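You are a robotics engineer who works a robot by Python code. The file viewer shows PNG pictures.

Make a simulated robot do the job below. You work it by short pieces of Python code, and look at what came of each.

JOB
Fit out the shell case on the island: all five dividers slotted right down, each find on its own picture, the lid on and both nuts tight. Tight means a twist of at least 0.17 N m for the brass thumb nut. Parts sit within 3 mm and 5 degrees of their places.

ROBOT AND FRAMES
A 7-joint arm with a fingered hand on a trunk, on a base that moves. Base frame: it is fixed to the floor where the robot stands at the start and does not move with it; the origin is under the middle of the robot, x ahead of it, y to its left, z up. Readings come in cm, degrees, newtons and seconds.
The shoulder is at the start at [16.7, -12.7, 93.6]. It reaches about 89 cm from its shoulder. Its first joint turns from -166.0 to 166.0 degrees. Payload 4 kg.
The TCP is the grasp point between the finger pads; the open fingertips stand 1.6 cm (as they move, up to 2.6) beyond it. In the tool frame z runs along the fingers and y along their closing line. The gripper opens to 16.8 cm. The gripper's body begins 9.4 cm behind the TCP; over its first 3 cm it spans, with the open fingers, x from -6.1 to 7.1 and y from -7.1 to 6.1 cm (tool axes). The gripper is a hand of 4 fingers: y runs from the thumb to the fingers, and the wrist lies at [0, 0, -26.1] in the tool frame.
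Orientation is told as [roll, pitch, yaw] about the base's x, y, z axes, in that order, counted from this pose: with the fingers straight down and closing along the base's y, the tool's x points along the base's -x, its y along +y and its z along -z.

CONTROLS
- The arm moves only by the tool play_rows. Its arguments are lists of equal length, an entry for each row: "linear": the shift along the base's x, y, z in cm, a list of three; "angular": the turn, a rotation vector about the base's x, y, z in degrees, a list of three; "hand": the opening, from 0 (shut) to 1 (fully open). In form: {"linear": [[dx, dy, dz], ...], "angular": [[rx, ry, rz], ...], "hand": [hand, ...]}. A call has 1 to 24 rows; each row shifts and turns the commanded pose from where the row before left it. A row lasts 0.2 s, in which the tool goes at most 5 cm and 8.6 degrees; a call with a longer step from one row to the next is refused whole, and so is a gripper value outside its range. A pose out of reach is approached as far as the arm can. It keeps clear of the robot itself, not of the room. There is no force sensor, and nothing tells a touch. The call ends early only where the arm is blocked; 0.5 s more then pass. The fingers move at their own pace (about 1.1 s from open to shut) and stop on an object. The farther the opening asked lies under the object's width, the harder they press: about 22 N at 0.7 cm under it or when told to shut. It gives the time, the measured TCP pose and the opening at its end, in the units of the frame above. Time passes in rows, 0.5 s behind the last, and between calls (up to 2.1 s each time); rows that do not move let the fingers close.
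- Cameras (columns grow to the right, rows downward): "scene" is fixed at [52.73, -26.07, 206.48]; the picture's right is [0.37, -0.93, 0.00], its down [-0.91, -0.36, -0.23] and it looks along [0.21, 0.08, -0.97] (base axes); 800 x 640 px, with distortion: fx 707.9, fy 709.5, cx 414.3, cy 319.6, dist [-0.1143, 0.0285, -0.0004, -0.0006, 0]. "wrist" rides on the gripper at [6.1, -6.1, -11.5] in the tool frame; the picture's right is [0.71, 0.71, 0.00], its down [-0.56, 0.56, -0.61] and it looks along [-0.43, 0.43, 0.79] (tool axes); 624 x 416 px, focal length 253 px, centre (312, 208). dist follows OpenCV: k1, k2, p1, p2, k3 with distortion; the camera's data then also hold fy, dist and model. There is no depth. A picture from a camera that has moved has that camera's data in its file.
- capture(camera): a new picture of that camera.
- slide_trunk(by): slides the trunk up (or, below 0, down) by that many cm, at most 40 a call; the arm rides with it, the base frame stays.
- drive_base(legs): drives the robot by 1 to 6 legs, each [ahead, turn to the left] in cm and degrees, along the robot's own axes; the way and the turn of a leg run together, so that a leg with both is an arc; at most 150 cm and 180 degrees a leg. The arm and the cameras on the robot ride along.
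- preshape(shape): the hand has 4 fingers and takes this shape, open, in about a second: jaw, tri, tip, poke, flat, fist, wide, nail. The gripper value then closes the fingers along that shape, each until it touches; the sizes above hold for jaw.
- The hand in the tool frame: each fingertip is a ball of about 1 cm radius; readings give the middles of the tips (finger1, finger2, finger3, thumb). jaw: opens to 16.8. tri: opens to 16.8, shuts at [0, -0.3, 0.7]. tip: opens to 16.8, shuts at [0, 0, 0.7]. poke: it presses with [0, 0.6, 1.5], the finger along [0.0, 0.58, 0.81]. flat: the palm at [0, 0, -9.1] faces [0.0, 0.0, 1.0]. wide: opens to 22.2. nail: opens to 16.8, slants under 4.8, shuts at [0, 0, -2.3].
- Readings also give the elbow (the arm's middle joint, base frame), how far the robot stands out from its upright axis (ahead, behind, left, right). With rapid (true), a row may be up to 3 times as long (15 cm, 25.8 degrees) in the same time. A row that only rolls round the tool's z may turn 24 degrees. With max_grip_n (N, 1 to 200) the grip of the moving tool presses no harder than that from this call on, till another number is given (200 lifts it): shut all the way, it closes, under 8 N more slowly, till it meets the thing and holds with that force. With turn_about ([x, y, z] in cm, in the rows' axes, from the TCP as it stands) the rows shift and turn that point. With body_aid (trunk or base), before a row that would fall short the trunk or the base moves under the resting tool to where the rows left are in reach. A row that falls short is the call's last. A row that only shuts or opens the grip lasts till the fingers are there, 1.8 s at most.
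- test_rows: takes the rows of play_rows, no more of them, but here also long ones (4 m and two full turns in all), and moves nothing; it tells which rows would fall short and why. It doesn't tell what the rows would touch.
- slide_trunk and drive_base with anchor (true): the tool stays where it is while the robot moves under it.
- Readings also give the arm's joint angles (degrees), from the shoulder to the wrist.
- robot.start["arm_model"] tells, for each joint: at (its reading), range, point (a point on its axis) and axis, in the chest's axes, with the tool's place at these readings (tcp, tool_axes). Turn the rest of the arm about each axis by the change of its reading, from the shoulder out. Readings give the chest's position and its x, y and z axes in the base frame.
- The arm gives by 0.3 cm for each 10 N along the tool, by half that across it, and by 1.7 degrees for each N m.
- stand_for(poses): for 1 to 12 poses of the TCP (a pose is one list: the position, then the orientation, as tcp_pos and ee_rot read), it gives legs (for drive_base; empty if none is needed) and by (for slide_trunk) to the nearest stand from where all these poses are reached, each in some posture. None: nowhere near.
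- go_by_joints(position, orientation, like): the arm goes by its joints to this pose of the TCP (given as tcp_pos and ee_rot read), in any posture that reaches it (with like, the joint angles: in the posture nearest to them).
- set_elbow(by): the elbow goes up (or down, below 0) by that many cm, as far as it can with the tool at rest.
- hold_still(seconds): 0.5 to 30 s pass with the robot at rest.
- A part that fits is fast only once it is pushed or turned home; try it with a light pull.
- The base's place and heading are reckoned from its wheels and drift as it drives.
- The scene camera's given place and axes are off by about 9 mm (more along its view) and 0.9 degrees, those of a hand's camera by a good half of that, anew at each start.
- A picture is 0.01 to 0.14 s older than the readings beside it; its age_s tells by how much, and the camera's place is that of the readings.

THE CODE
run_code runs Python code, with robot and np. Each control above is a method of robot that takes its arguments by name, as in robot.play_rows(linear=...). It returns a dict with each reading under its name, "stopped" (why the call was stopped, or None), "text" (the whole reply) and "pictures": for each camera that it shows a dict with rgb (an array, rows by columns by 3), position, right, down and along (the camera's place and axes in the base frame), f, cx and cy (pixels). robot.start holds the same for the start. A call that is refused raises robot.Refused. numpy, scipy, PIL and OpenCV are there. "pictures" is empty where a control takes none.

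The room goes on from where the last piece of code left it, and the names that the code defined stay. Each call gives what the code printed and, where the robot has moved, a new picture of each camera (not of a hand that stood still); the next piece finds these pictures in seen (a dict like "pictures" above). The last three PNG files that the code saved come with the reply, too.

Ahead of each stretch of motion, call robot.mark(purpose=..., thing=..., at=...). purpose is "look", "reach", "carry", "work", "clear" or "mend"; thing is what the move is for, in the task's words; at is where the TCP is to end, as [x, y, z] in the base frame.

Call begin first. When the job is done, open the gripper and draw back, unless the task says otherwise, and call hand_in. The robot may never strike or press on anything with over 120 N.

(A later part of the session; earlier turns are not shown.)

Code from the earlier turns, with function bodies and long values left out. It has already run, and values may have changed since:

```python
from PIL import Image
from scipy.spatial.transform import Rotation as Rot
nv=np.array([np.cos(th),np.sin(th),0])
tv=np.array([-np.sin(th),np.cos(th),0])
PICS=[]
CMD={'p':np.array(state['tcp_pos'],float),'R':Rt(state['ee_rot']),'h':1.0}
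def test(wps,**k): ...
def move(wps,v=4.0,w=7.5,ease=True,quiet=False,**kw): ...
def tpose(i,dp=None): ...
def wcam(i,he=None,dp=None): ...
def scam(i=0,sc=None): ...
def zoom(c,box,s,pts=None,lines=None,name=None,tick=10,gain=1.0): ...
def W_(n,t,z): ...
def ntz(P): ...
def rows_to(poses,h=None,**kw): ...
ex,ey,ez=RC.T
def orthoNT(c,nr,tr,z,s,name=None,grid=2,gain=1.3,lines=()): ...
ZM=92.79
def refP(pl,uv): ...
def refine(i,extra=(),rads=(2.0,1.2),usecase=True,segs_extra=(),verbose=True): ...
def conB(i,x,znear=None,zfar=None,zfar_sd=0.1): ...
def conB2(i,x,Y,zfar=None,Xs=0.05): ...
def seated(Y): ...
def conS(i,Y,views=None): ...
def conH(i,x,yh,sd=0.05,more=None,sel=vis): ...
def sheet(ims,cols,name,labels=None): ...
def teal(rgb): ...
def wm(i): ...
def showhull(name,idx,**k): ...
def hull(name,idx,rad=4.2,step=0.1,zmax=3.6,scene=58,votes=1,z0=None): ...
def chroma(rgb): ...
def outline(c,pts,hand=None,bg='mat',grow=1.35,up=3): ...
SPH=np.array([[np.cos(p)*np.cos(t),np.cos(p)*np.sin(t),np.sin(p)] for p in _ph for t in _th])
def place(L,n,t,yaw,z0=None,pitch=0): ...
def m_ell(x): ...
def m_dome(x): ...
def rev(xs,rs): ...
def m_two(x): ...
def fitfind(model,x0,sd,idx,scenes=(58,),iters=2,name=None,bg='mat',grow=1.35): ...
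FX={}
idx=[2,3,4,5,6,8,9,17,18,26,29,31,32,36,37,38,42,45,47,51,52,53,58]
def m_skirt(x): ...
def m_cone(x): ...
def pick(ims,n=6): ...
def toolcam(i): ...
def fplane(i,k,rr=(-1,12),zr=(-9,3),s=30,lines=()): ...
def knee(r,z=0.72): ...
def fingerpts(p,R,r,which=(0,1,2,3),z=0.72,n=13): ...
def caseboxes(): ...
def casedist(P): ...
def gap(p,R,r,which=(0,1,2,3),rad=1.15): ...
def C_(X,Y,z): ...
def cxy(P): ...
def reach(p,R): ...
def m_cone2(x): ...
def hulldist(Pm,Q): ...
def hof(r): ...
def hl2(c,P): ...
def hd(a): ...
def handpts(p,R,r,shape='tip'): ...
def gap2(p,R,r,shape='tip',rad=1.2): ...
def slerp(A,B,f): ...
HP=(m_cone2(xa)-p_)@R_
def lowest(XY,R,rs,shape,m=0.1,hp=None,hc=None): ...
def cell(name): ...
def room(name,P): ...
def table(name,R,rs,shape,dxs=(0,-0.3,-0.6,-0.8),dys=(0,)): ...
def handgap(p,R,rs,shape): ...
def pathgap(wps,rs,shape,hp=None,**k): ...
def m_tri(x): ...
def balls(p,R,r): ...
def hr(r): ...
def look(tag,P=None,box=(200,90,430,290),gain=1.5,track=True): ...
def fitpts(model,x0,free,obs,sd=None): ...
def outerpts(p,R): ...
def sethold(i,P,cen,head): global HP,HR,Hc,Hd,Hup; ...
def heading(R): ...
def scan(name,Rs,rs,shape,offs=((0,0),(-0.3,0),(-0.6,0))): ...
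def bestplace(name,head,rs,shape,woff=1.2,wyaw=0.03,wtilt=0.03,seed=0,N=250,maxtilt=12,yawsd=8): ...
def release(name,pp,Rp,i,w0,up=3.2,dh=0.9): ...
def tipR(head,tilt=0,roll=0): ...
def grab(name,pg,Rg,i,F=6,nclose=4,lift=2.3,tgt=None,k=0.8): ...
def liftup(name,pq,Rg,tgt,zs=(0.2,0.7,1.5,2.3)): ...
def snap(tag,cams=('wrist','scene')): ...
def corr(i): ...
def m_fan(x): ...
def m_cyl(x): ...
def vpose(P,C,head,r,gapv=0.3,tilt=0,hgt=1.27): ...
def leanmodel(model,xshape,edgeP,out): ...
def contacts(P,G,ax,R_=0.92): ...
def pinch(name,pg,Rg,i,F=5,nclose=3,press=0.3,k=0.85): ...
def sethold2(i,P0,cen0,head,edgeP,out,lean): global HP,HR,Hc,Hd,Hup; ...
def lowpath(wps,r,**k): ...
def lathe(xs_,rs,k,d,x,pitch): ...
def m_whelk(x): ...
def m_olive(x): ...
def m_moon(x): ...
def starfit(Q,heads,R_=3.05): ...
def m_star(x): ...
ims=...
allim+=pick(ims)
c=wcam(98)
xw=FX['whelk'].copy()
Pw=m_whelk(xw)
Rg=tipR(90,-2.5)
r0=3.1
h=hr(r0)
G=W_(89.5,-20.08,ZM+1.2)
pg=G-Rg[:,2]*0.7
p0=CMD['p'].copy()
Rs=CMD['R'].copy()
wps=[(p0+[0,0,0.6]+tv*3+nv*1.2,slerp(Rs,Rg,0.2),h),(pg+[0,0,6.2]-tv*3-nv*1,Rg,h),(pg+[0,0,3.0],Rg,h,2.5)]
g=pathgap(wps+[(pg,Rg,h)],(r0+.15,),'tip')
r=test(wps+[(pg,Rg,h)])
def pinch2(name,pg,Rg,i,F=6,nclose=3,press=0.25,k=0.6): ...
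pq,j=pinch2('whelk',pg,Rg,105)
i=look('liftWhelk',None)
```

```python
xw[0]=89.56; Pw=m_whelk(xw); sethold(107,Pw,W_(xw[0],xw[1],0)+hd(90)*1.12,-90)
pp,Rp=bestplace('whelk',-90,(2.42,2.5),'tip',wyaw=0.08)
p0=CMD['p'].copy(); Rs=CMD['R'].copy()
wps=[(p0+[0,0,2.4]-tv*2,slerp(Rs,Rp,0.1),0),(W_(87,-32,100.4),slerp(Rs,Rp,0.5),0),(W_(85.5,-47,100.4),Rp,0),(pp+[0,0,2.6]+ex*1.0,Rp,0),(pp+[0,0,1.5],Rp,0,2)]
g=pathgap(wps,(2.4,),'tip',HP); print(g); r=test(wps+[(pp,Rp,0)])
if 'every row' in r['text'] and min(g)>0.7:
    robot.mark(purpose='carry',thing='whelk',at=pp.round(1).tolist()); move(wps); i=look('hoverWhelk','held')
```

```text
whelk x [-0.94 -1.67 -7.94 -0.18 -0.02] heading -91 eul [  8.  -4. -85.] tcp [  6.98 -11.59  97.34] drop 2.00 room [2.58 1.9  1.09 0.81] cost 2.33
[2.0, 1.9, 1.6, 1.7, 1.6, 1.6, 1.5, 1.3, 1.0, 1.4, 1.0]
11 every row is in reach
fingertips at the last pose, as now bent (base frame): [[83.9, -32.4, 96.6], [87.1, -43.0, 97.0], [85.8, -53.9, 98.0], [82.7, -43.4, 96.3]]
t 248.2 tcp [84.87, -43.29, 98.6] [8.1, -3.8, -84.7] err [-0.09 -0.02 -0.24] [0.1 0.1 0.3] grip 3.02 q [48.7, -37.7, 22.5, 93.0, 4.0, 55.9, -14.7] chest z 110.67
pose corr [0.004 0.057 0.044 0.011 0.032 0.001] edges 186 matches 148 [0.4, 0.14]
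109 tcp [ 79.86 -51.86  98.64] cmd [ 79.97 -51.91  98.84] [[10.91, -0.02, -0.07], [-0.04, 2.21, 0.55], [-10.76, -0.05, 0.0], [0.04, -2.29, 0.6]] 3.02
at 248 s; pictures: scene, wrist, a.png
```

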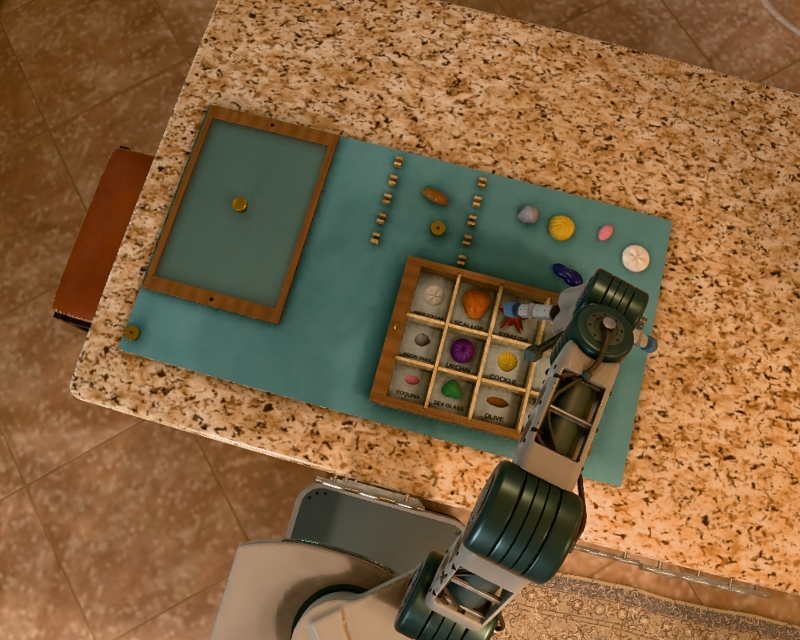

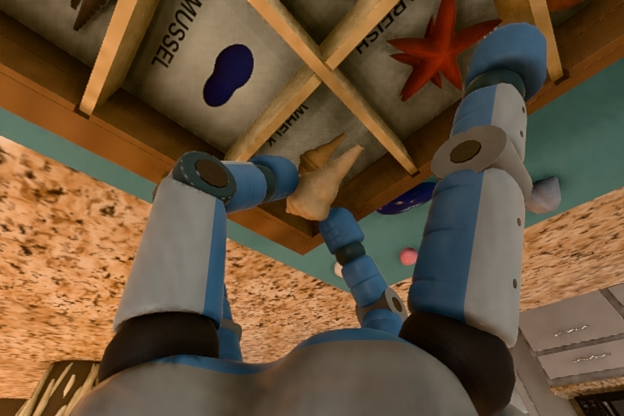

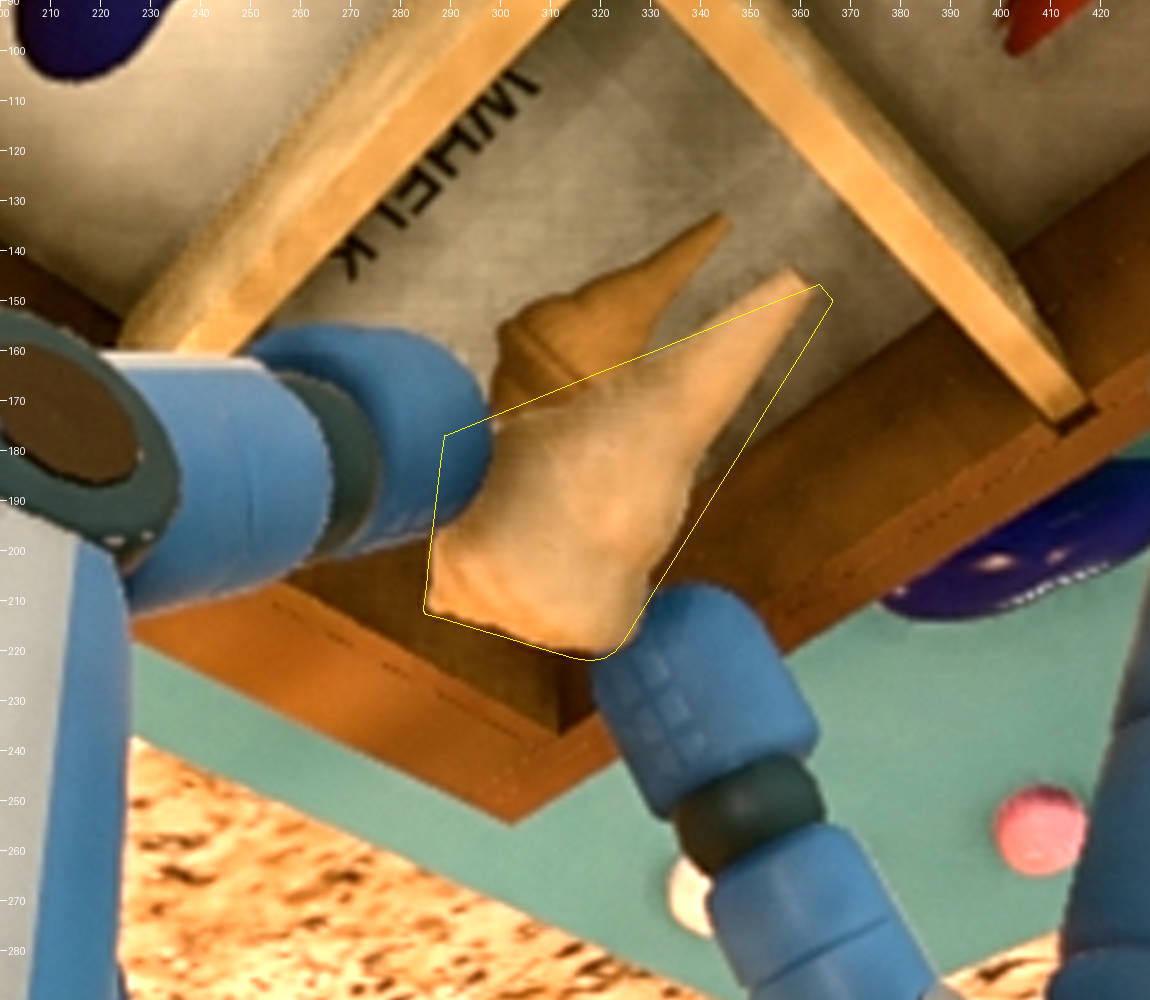

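```python
release('whelk',pp,Rp,109,3.05,up=3.5,dh=1.0); i=look('relWhelk',None,box=(200,70,430,270))
```

```text
t 249.3 tcp [84.95, -43.21, 97.45] [8.1, -3.8, -84.7] err [-0.11  0.09 -0.05] [0.1 0.1 0.3] grip 3.02 q [48.8, -37.7, 23.6, 93.9, 3.8, 53.8, -14.5] chest z 110.67
t 250.7 tcp [84.82, -43.37, 100.77] [8.1, -3.8, -84.7] err [-0.24 -0.07 -0.23] [0.1 0.1 0.3] grip 3.96 q [47.7, -36.4, 20.9, 90.7, 4.4, 59.7, -15.4] chest z 110.67
pose corr [-0.     0.085  0.059 -0.028  0.033 -0.053] edges 205 matches 173 [0.34, 0.14]
110 tcp [ 79.92 -51.86 100.87] cmd [ 80.06 -51.96 101.  ] [[12.28, 0.02, -1.24], [-0.01, 3.03, 0.68], [-12.21, 0.02, -1.0], [-0.01, -3.03, 0.73]] 3.96
at 251 s; pictures: scene, wrist, a.png
```

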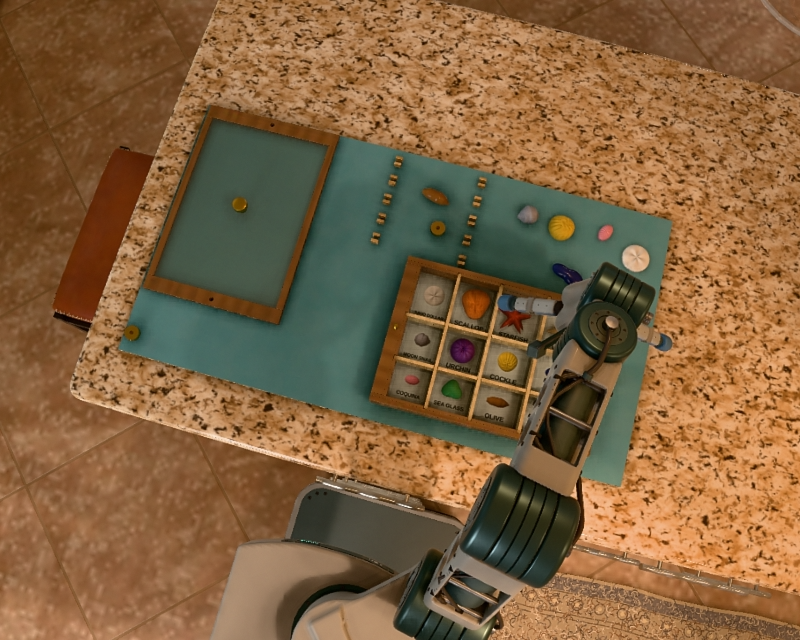

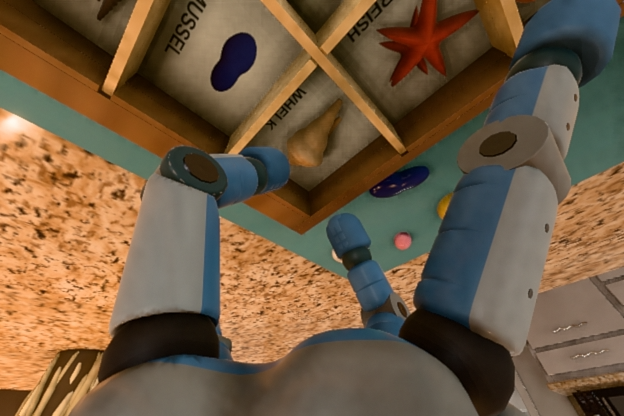

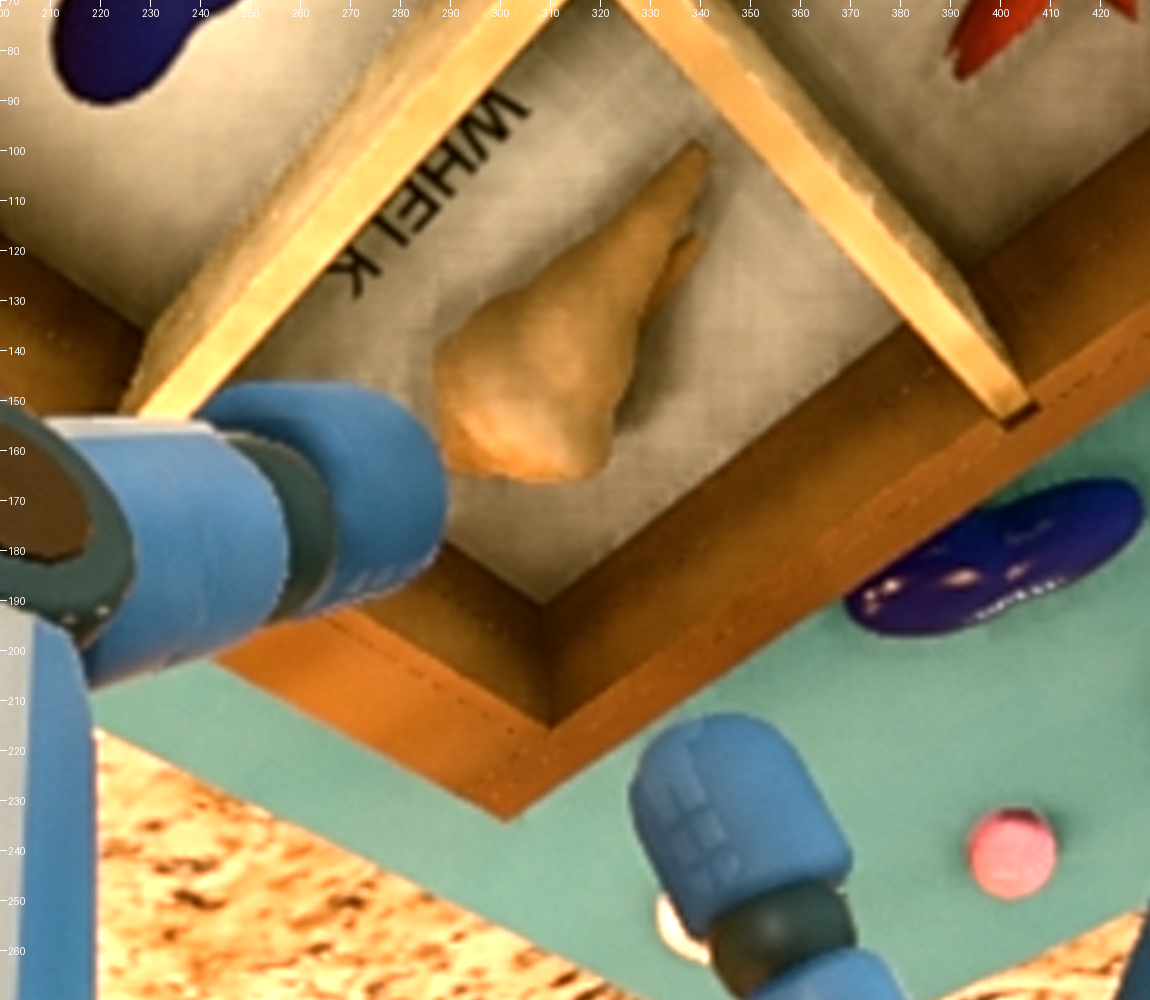

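```python
def m_muss(x): # two half ellipsoids
    U=SPH[SPH[:,2]>=-1e-9]
    return place(np.concatenate([U*x[4:7]+[x[3],0,0],U*x[7:10]-[x[3],0,0]]),*x[:3])
idx3=[96,97,103,104,109,110]; allim=[]
FX['mussel'],ims=fitfind(m_muss,[89.6,-49,70,0.96,1.7,1.0,1.0,1.8,1.25,1.1],[1,1,20,.5,.5,.5,.5,.5,.5,.5],[3,4,53,58]+idx3,scenes=(81,102),name='mussel',grow=1.15); allim+=pick(ims)
for nm,x0 in dict(coquina=[98.68,-53.77,-27,1.7,1.09,0.8,0.15],sand=[95.6,-59.7,0,2.45,2.45,0.8,0.25],cockle=[97.55,-46.3,0,2.22,2.22,1.5,0.1]).items():
    FX[nm],ims=fitfind(m_skirt,x0,[1,1,20,.5,.5,.5,.5],idx+idx3,scenes=(81,),name=nm,grow=1.2); allim+=pick(ims)
sheet(allim,6,'a.png')
x=FX['mussel']; P=m_muss(x); print([contacts(P,W_(x[0],x[1],ZM+1.17)+hd(x[2])*o,hd(x[2]+90)) for o in (-1.3,-1,-0.5,0)])
x=FX['cockle']; print(contacts(m_skirt(x),W_(x[0],x[1],ZM+1.17),hd(0)))
x=FX['coquina']; print(contacts(m_skirt(x),W_(x[0],x[1],ZM+1.17),hd(x[2]+90)))
JO=W_(25.65,-28.9,0)
def wristrad(p,R): w_=p-R[:,2]*26.07; return np.hypot(*(w_-JO)[:2]),w_[2]
def ok(p,R):
    Rm=slerp(CMD['R'],R,0.5); a=np.degrees(Rot.from_matrix(Rm@CMD['R'].T).as_rotvec()).tolist(); pm=W_(75,-40,101)
    r=robot.test_rows(linear=[(pm-CMD['p']).tolist(),(p-pm).tolist()],angular=[a,a],hand=[.2,.2]); return r['text'].split('\n')[0][:110]
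for rad in (69.5,70,70.5,71,71.5): print(rad,ok(JO+hd(-25)*rad+[0,0,94.5],tipR(70)))
```

```text
mussel [ 89.77 -49.04  69.47   0.95   1.66   0.9    1.01   1.86   1.17   1.04] [(3, 26, 0.7), (4, 11, 0.5), (58, 7, 0.3), (96, 12, 0.4), (97, 14, 0.3), (104, 15, 0.2), (109, 8, 0.3), ('s81', 33, 0.3), ('s102', 34, 0.3)]
coquina [ 98.67 -53.77 -27.34   1.7    1.08   0.69   0.22] [(42, 18, 0.1), (47, 31, 0.2), (53, 36, 0.2), (58, 36, 0.2), (96, 36, 0.2), (97, 36, 0.2), (104, 35, 0.1), (109, 26, 0.2), (110, 36, 0.2), ('s81', 36, 0.3)]
sand [ 95.59 -59.71   4.38   2.46   2.46   0.89   0.21] [(5, 18, 0.1), (32, 28, 0.2), (51, 33, 0.3), (52, 29, 0.4), (53, 36, 0.2), (58, 36, 0.2), (96, 34, 0.4), (97, 36, 0.4), (103, 16, 0.2), (104, 36, 0.2), (110, 36, 1.7), ('s81', 36, 0.3)]
cockle [ 97.56 -46.28   0.11   2.22   2.23   1.58   0.01] [(4, 25, 0.3), (38, 36, 0.4), (42, 36, 0.4), (47, 36, 0.3), ('s81', 36, 0.6)]
[([1.65, 1.65], [39.3, 39.3]), ([1.67, 1.67], [38.5, 38.5]), ([1.64, 1.64], [39.2, 39.2]), ([1.58, 1.58], [39.2, 39.2])]
([2.78, 2.78], [33.2, 33.2])
([1.64, 1.64], [40.7, 40.7])
69.5 every row is in reach
70 every row is in reach
70.5 every row is in reach
71 every row is in reach
71.5 every row is in reach
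at 251 s; pictures: scene, wrist, a.png
```

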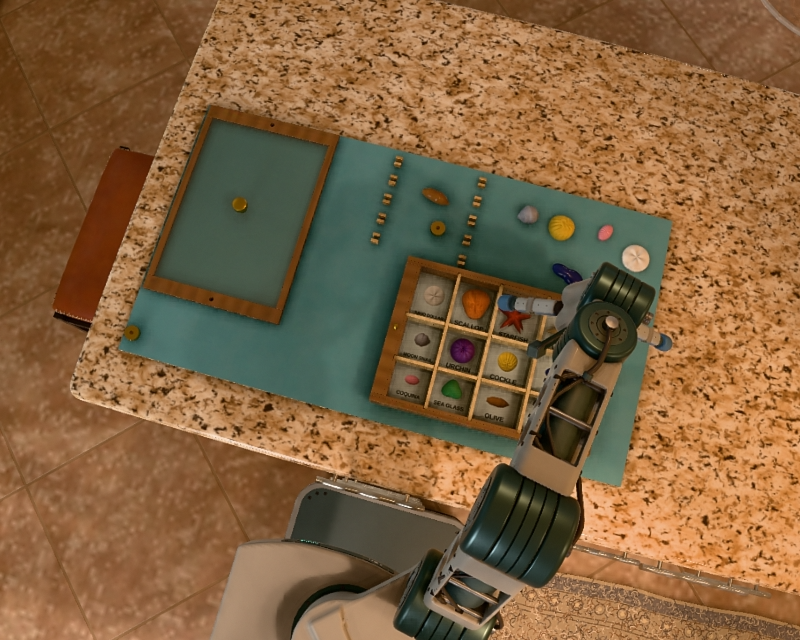

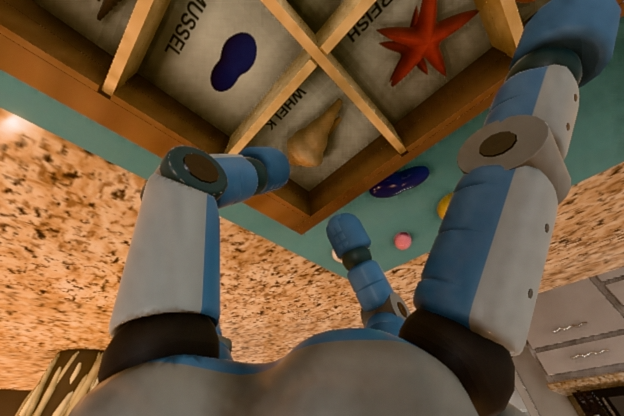

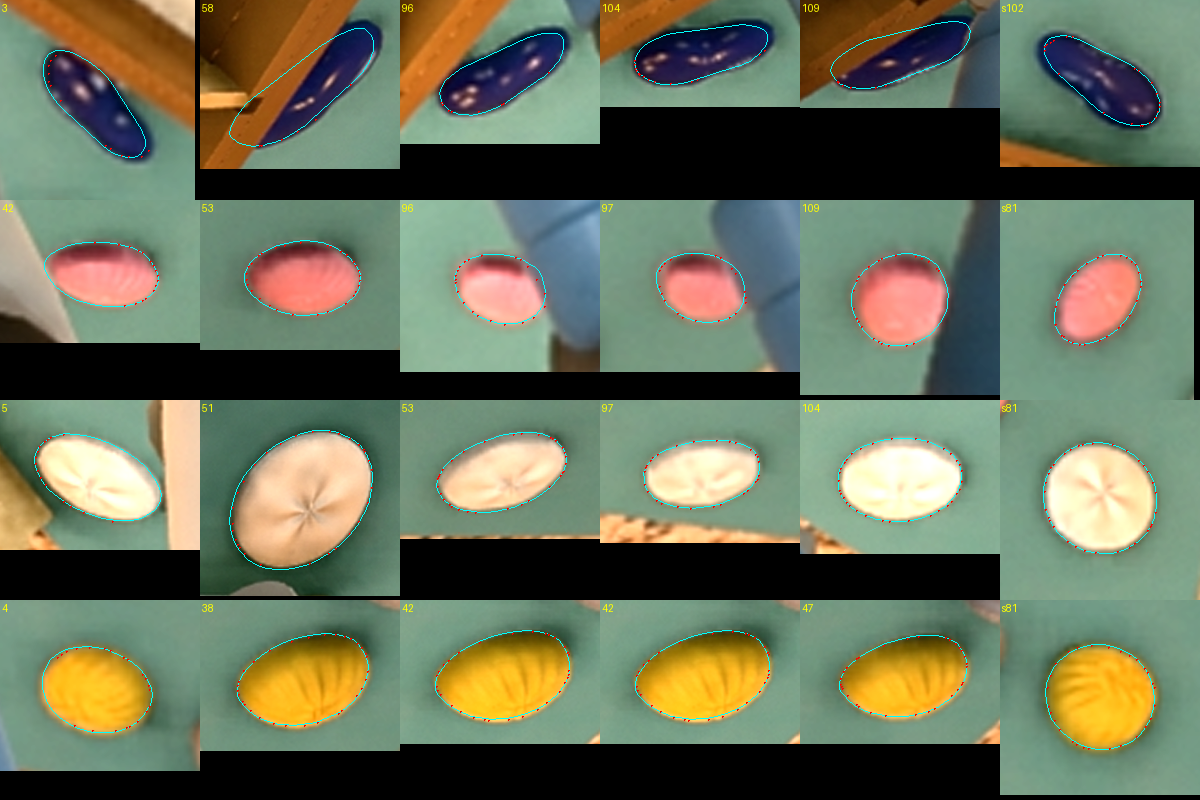

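```python
print([ (rad,ok(JO+hd(-31)*rad+[0,0,93.7],tipR(90))[:60]) for rad in (71.5,72,72.5)])
xm=np.array([89.7,-49.03,72,1.0,1.8,1.02,1.0,1.85,1.3,1.1]); Pm=m_muss(xm)
sheet([zoom(wcam(k),b,7,gain=1.5,lines=[(hl2(wcam(k),Pm),'yellow')]) for k,b in ((110,(360,155,440,210)),(104,(262,240,342,295)))]+[zoom(scam(102),(545,256,590,292),12,lines=[(hl2(scam(102),Pm),'yellow')])],3,'b.png')
Wm=W_(89.83,-48.68,0); Rg=tipR(72,0); r0=2.35; h=hr(r0); G=Wm+hd(-18)*0.35; G[2]=ZM+1.24; pg=G-Rg[:,2]*0.7
print(handgap(pg,Rg,(r0+.15,),'tip'))
p0=CMD['p'].copy(); Rs=CMD['R'].copy()
wps=[(p0+[0,0,0.3]+nv*3,slerp(Rs,Rg,0.4),h),(pg+[0,0,5.8]-nv*0.8,Rg,h),(pg+[0,0,2.0],Rg,h,2.2)]
g=pathgap(wps,(r0+.15,),'tip'); print(g); r=test(wps+[(pg,Rg,h)])
if 'every row' in r['text'] and min(g)>0.4:
    robot.mark(purpose='reach',thing='mussel',at=pg.round(1).tolist()); move(wps); i=look('preMussel',Pm)
```

```text
[(71.5, 'every row is in reach'), (72, "would fall short: row 2 (row 2: the arm can't take that pose"), (72.5, "would fall short: row 2 (row 2: the arm can't take that pose")]
-0.05695004240244805
[2.4, 2.5, 2.1, 1.6, 0.8, 0.9]
7 every row is in reach
fingertips at the last pose, as now bent (base frame): [[97.2, -27.0, 95.9], [97.6, -39.6, 93.9], [92.2, -51.0, 95.7], [91.7, -38.4, 93.9]]
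t 252.3 tcp [94.74, -39.03, 96.68] [0.1, -0.1, -101.9] err [-0.03  0.07 -0.05] [-0.1 -0.1  0.1] grip 2.77 q [29.5, -17.1, 50.7, 49.8, 0.2, 79.4, 4.7] chest z 110.67
pose corr [-0.023  0.075 -0.05  -0.017  0.045 -0.054] edges 57 matches 83 [0.43, 0.13]
111 tcp [ 90.13 -48.68  96.6 ] cmd [ 90.16 -48.79  96.73] [[12.41, 0.01, -1.3], [0.06, 2.27, 0.67], [-12.45, -0.04, -1.29], [0.0, -2.34, 0.56]] 2.77
at 252 s; pictures: scene, wrist, b.png, a.png
```

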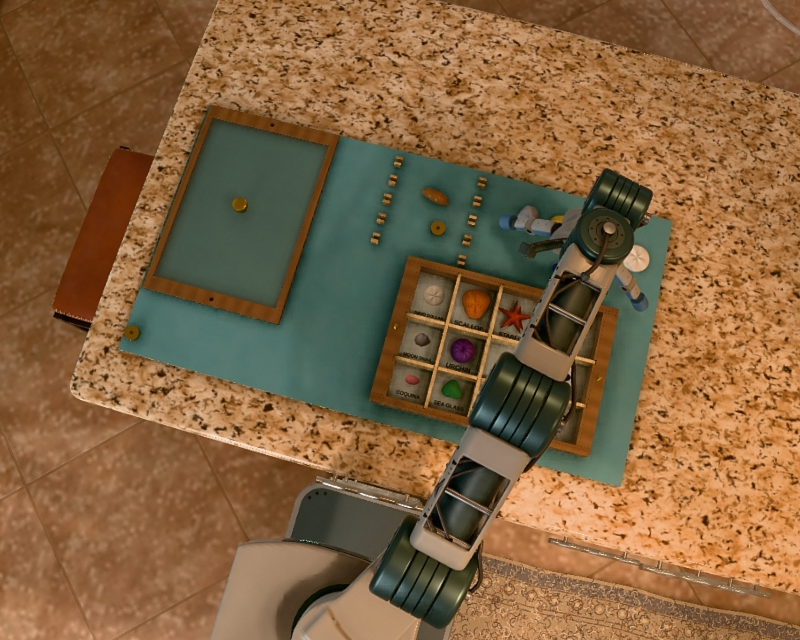

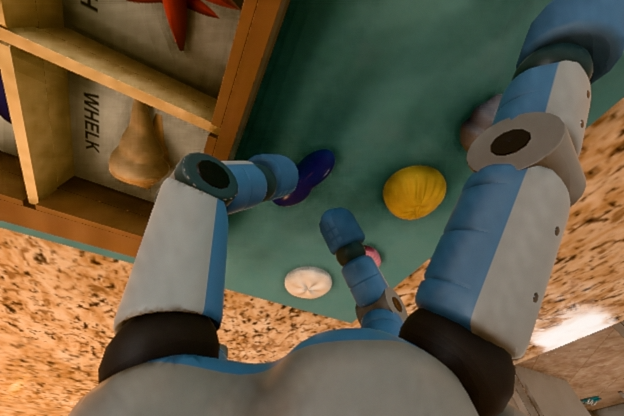

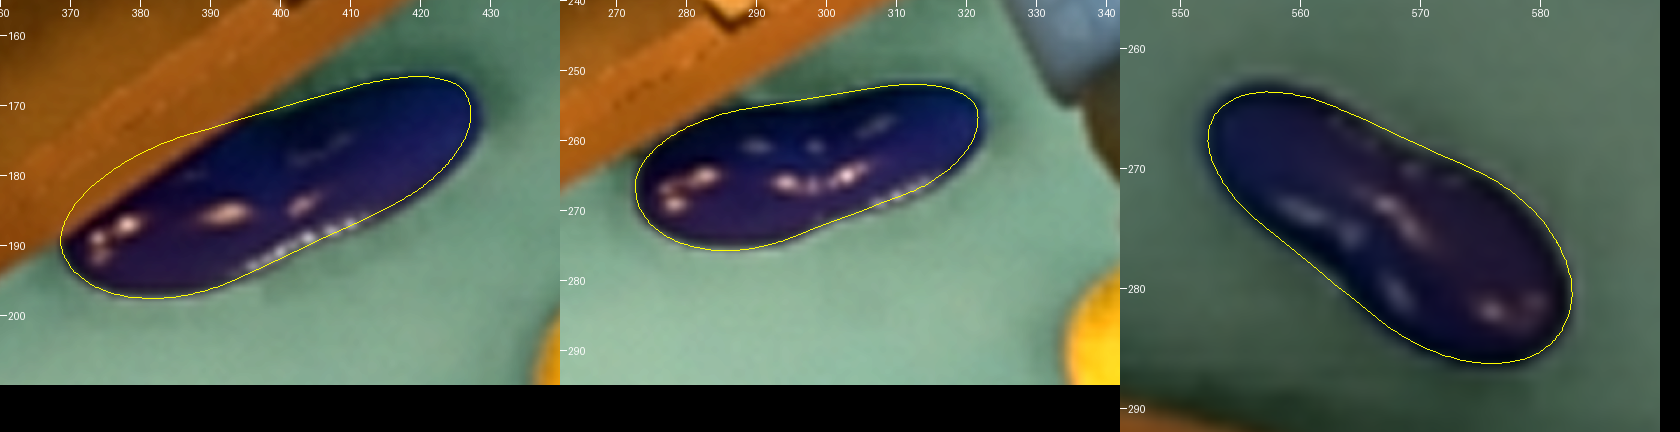

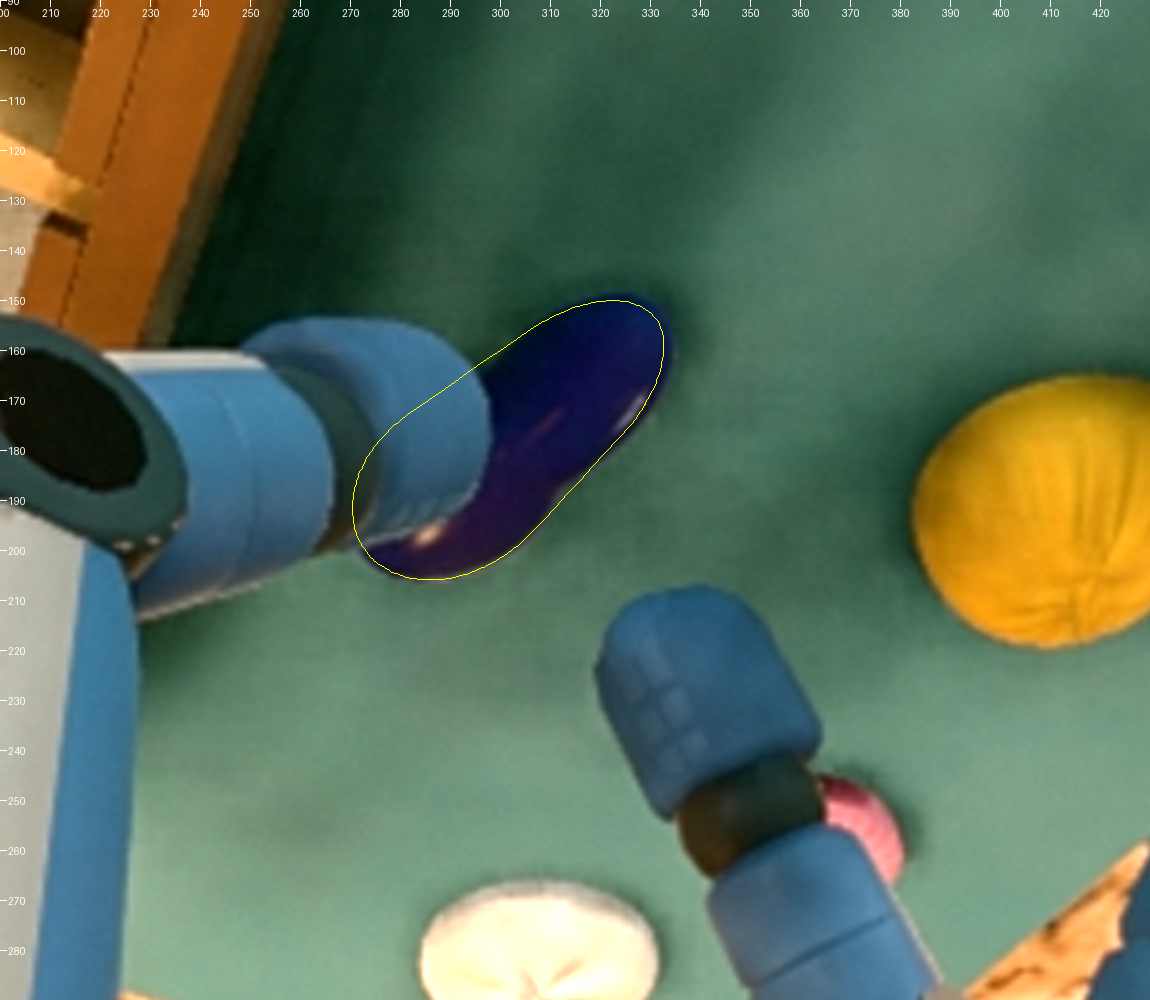

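```python
G=Wm+hd(-18)*0.5; G[2]=ZM+1.25; pg=G-Rg[:,2]*0.7
print(casedist(fingerpts(pg,Rg,2.48,(3,),n=30)).min()-1.15,casedist(outerpts(pg,Rg)).min()-1.25,(hulldist(Pm,balls(pg,Rg,2.33))-0.92).round(2))
pq=pg+corr(111)*0.7
rows_to([(pq+[0,0,z],Rg) for z in (1.0,0.3,0)])
rows_to([(pq,Rg,0.03)]*3,max_grip_n=3)
i=look('holdMussel',Pm,box=(230,120,400,270))
```

```text
0.08734054997476748 1.0584987937859824 [1.06 0.18]
t 253.2 tcp [94.89, -39.14, 94.74] [0.1, -0.1, -101.9] err [-0.06  0.06 -0.09] [-0.1 -0.1  0.1] grip 2.77 q [29.9, -17.4, 52.0, 51.4, 0.2, 76.5, 4.7] chest z 110.67
t 254.9 tcp [94.89, -39.12, 94.75] [0.2, -0.1, -101.9] err [-0.06  0.08 -0.08] [-0.1 -0.2  0.1] grip 1.41 q [29.8, -17.4, 52.0, 51.3, 0.1, 76.5, 4.7] chest z 110.67
pose corr [-0.08   0.001 -0.06   0.015 -0.037 -0.061] edges 55 matches 54 [0.56, 0.11]
112 tcp [ 90.26 -48.85  94.72] cmd [ 90.33 -48.91  94.83] [[11.58, 0.0, -0.52], [-0.01, 1.51, 0.67], [-11.71, -0.05, -0.54], [0.01, -1.47, 0.6]] 1.41
at 255 s; pictures: scene, wrist, a.png
```

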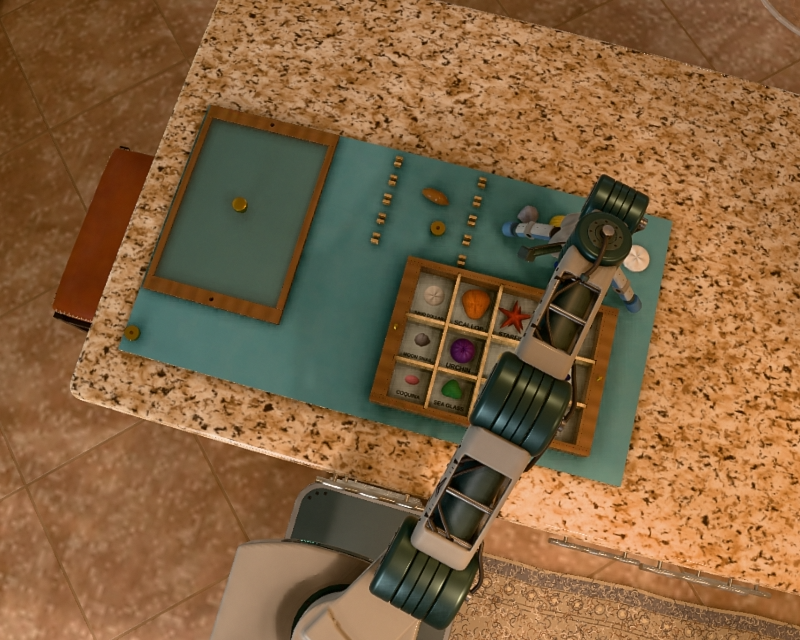

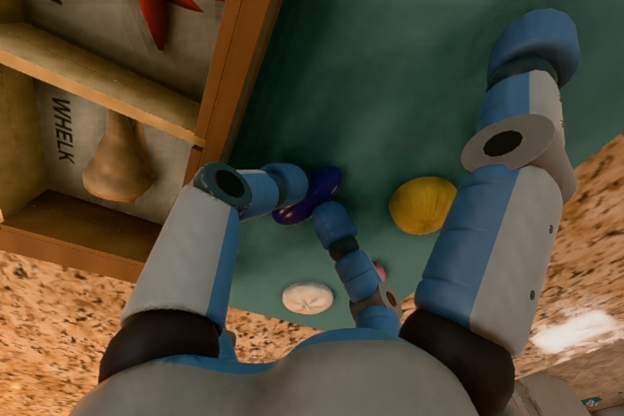

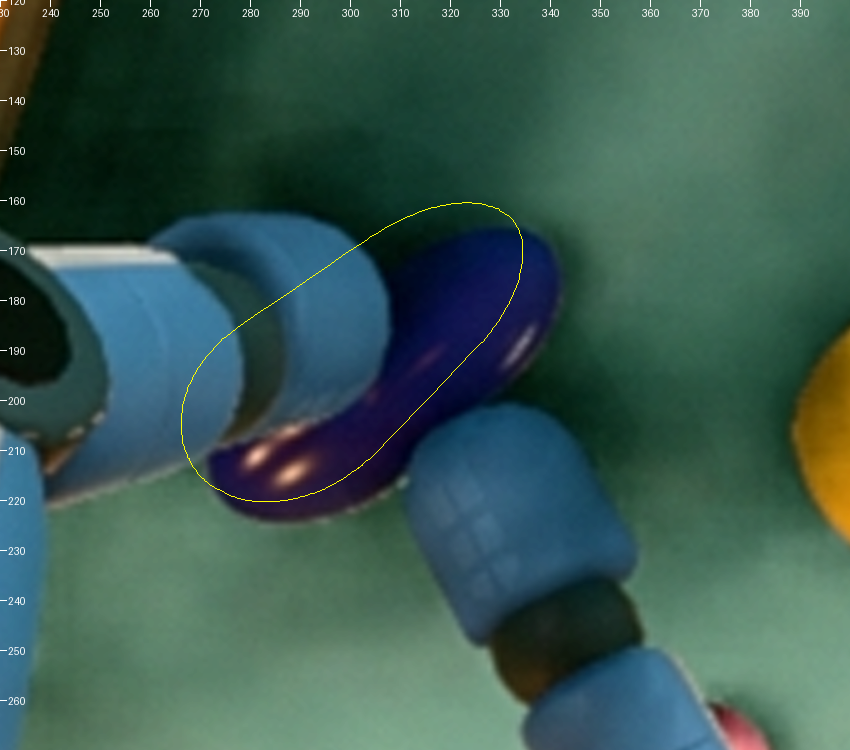

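```python
z=CMD['p'][2]+0.03; Re=tipR(90,0)
wps=[(W_(89.95,-54,z),tipR(73),None,1.6),(W_(89.7,-58.3,z),tipR(76),None,1.8),(W_(88.6,-61.6,z),tipR(83),None,1.5),(W_(86.75,-64.05,z),Re,None,1.1)]
g=pathgap(wps,(1.65,),'tip'); print(g,[wristrad(w_[0],w_[1])[0].round(1) for w_ in wps]); r=test(wps)
if 'every row' in r['text'] and min(g)>0.15:
    robot.mark(purpose='work',thing='mussel',at=wps[-1][0].round(1).tolist()); move(wps); i=look('dragMussel',None,box=(230,120,400,270))
```

```text
[0.7, 0.6, 0.4, 0.3, 0.2, 0.1, 0.1, 1.4, 2.7, 2.0, 1.0, 0.5] [np.float64(69.0), np.float64(70.5), np.float64(70.9), np.float64(70.5)]
12 every row is in reach
fingertips at the last pose, as now bent (base frame): [[91.7, -43.2, 95.3], [94.4, -54.4, 94.1], [94.1, -66.2, 95.3], [91.4, -54.7, 94.1]]
at 255 s; pictures: scene, wrist
```

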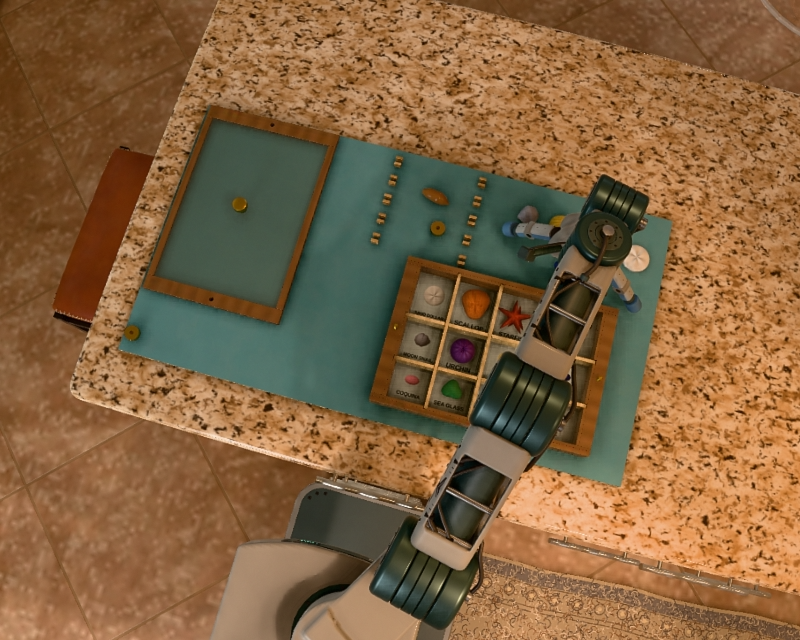

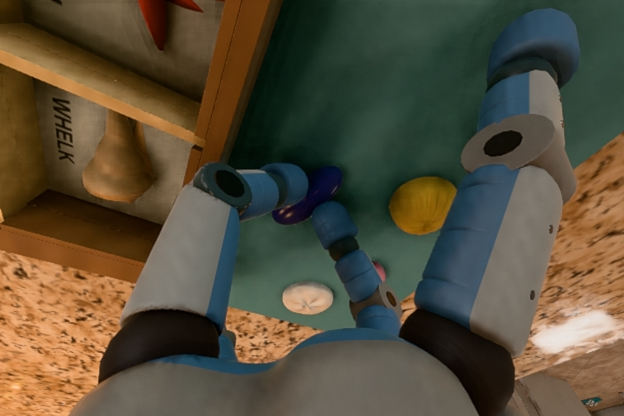

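```python
z=CMD['p'][2]+0.03
wps=[(W_(90.2,-54,z),tipR(73),None,1.6),(W_(90.0,-58.3,z),tipR(75),None,1.8),(W_(88.8,-61.8,z),tipR(82),None,1.5),(W_(86.75,-64.05,z),tipR(90),None,1.1)]
print(pathgap(wps,[1.65],'tip')); print([wristrad(w[0],w[1]) for w in wps]); test(wps)
i=len(PICS)-1
Image.fromarray(PICS[i]['wrist']['rgb']).resize((1248,832)).save('a.png')
orthoNT(scam(i),(56,106),(-72,22),ZM,12,name='b.png',grid=4)
```

```text
[0.7, 0.6, 0.6, 0.6, 0.5, 0.4, 0.3, 1.4, 2.7, 2.3, 1.1, 0.5]
[(np.float64(69.25830275136694), np.float64(120.92817107051164)), (np.float64(70.74802117374024), np.float64(120.92817107051164)), (np.float64(71.20626728034547), np.float64(120.92817107051164)), (np.float64(70.48923676704125), np.float64(120.92817107051164))]
12 every row is in reach
fingertips at the last pose, as now bent (base frame): [[91.7, -43.2, 95.3], [94.4, -54.4, 94.1], [94.1, -66.2, 95.3], [91.4, -54.7, 94.1]]
at 255 s; pictures: scene, wrist, a.png, b.png
```

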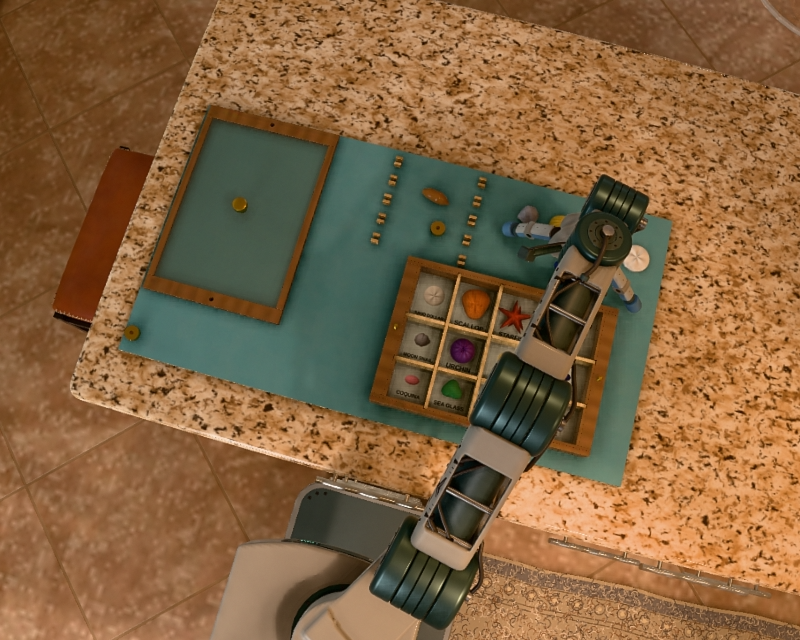

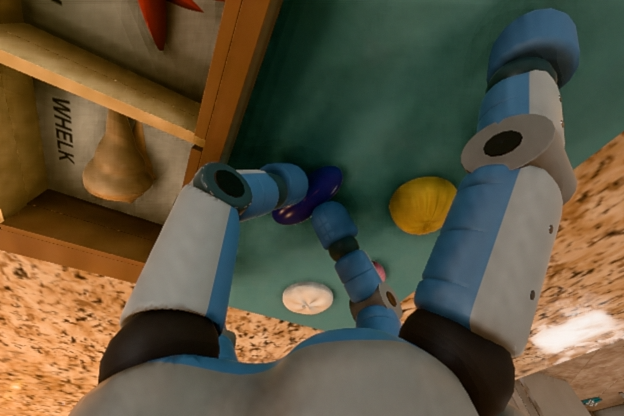

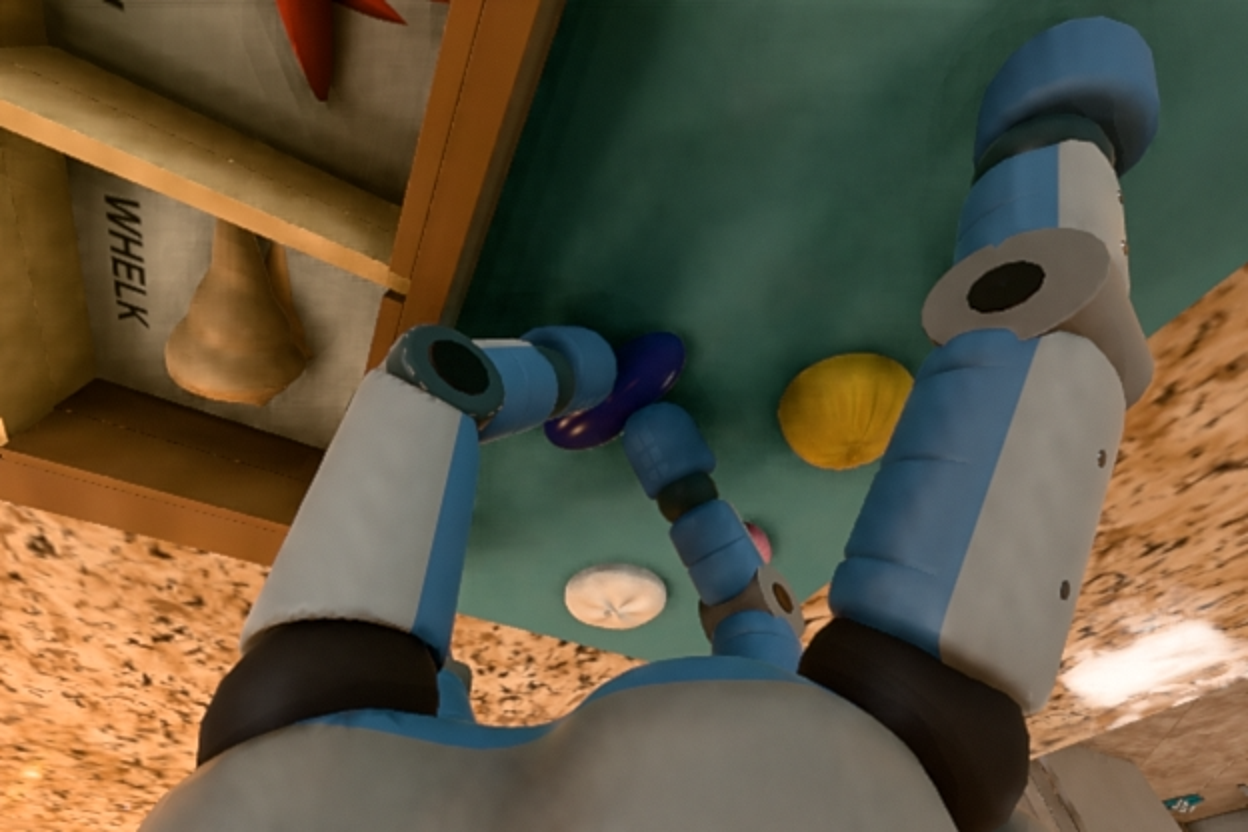

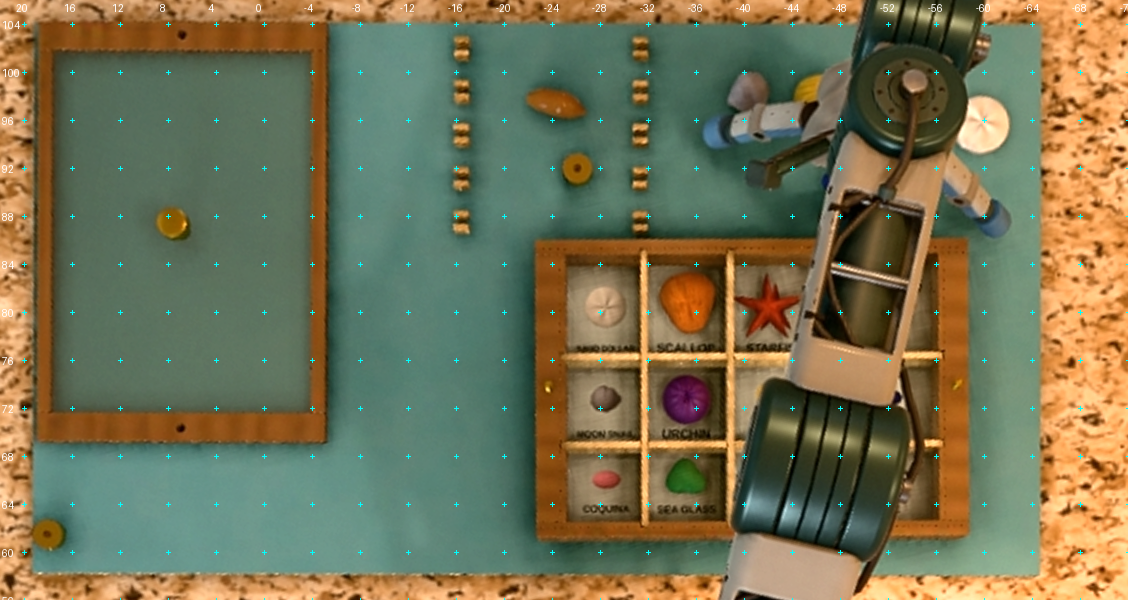

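```python
robot.mark(purpose='work',thing='mussel',at=wps[-1][0].round(1).tolist())
move(wps)
i=look('mussel at edge',None,box=(220,110,420,290))
```

```text
t 258.0 tcp [92.99, -54.53, 94.87] [0.1, -0.1, -83.8] err [0.02 0.1  0.01] [-0.1 -0.1  0.2] grip 1.18 q [29.1, 0.6, 64.1, 28.7, -0.9, 87.1, -29.5] chest z 110.62
pose corr [-0.07  -0.033  0.024  0.058  0.027 -0.047] edges 11 matches 89 [0.41, 0.17]
113 tcp [ 86.71 -64.08  94.87] cmd [ 86.75 -64.05  94.86] [[11.06, 0.03, -0.34], [-0.01, 1.39, 0.49], [-11.18, -0.1, -0.26], [0.0, -1.35, 0.63]] 1.18
at 258 s; pictures: scene, wrist, a.png
```

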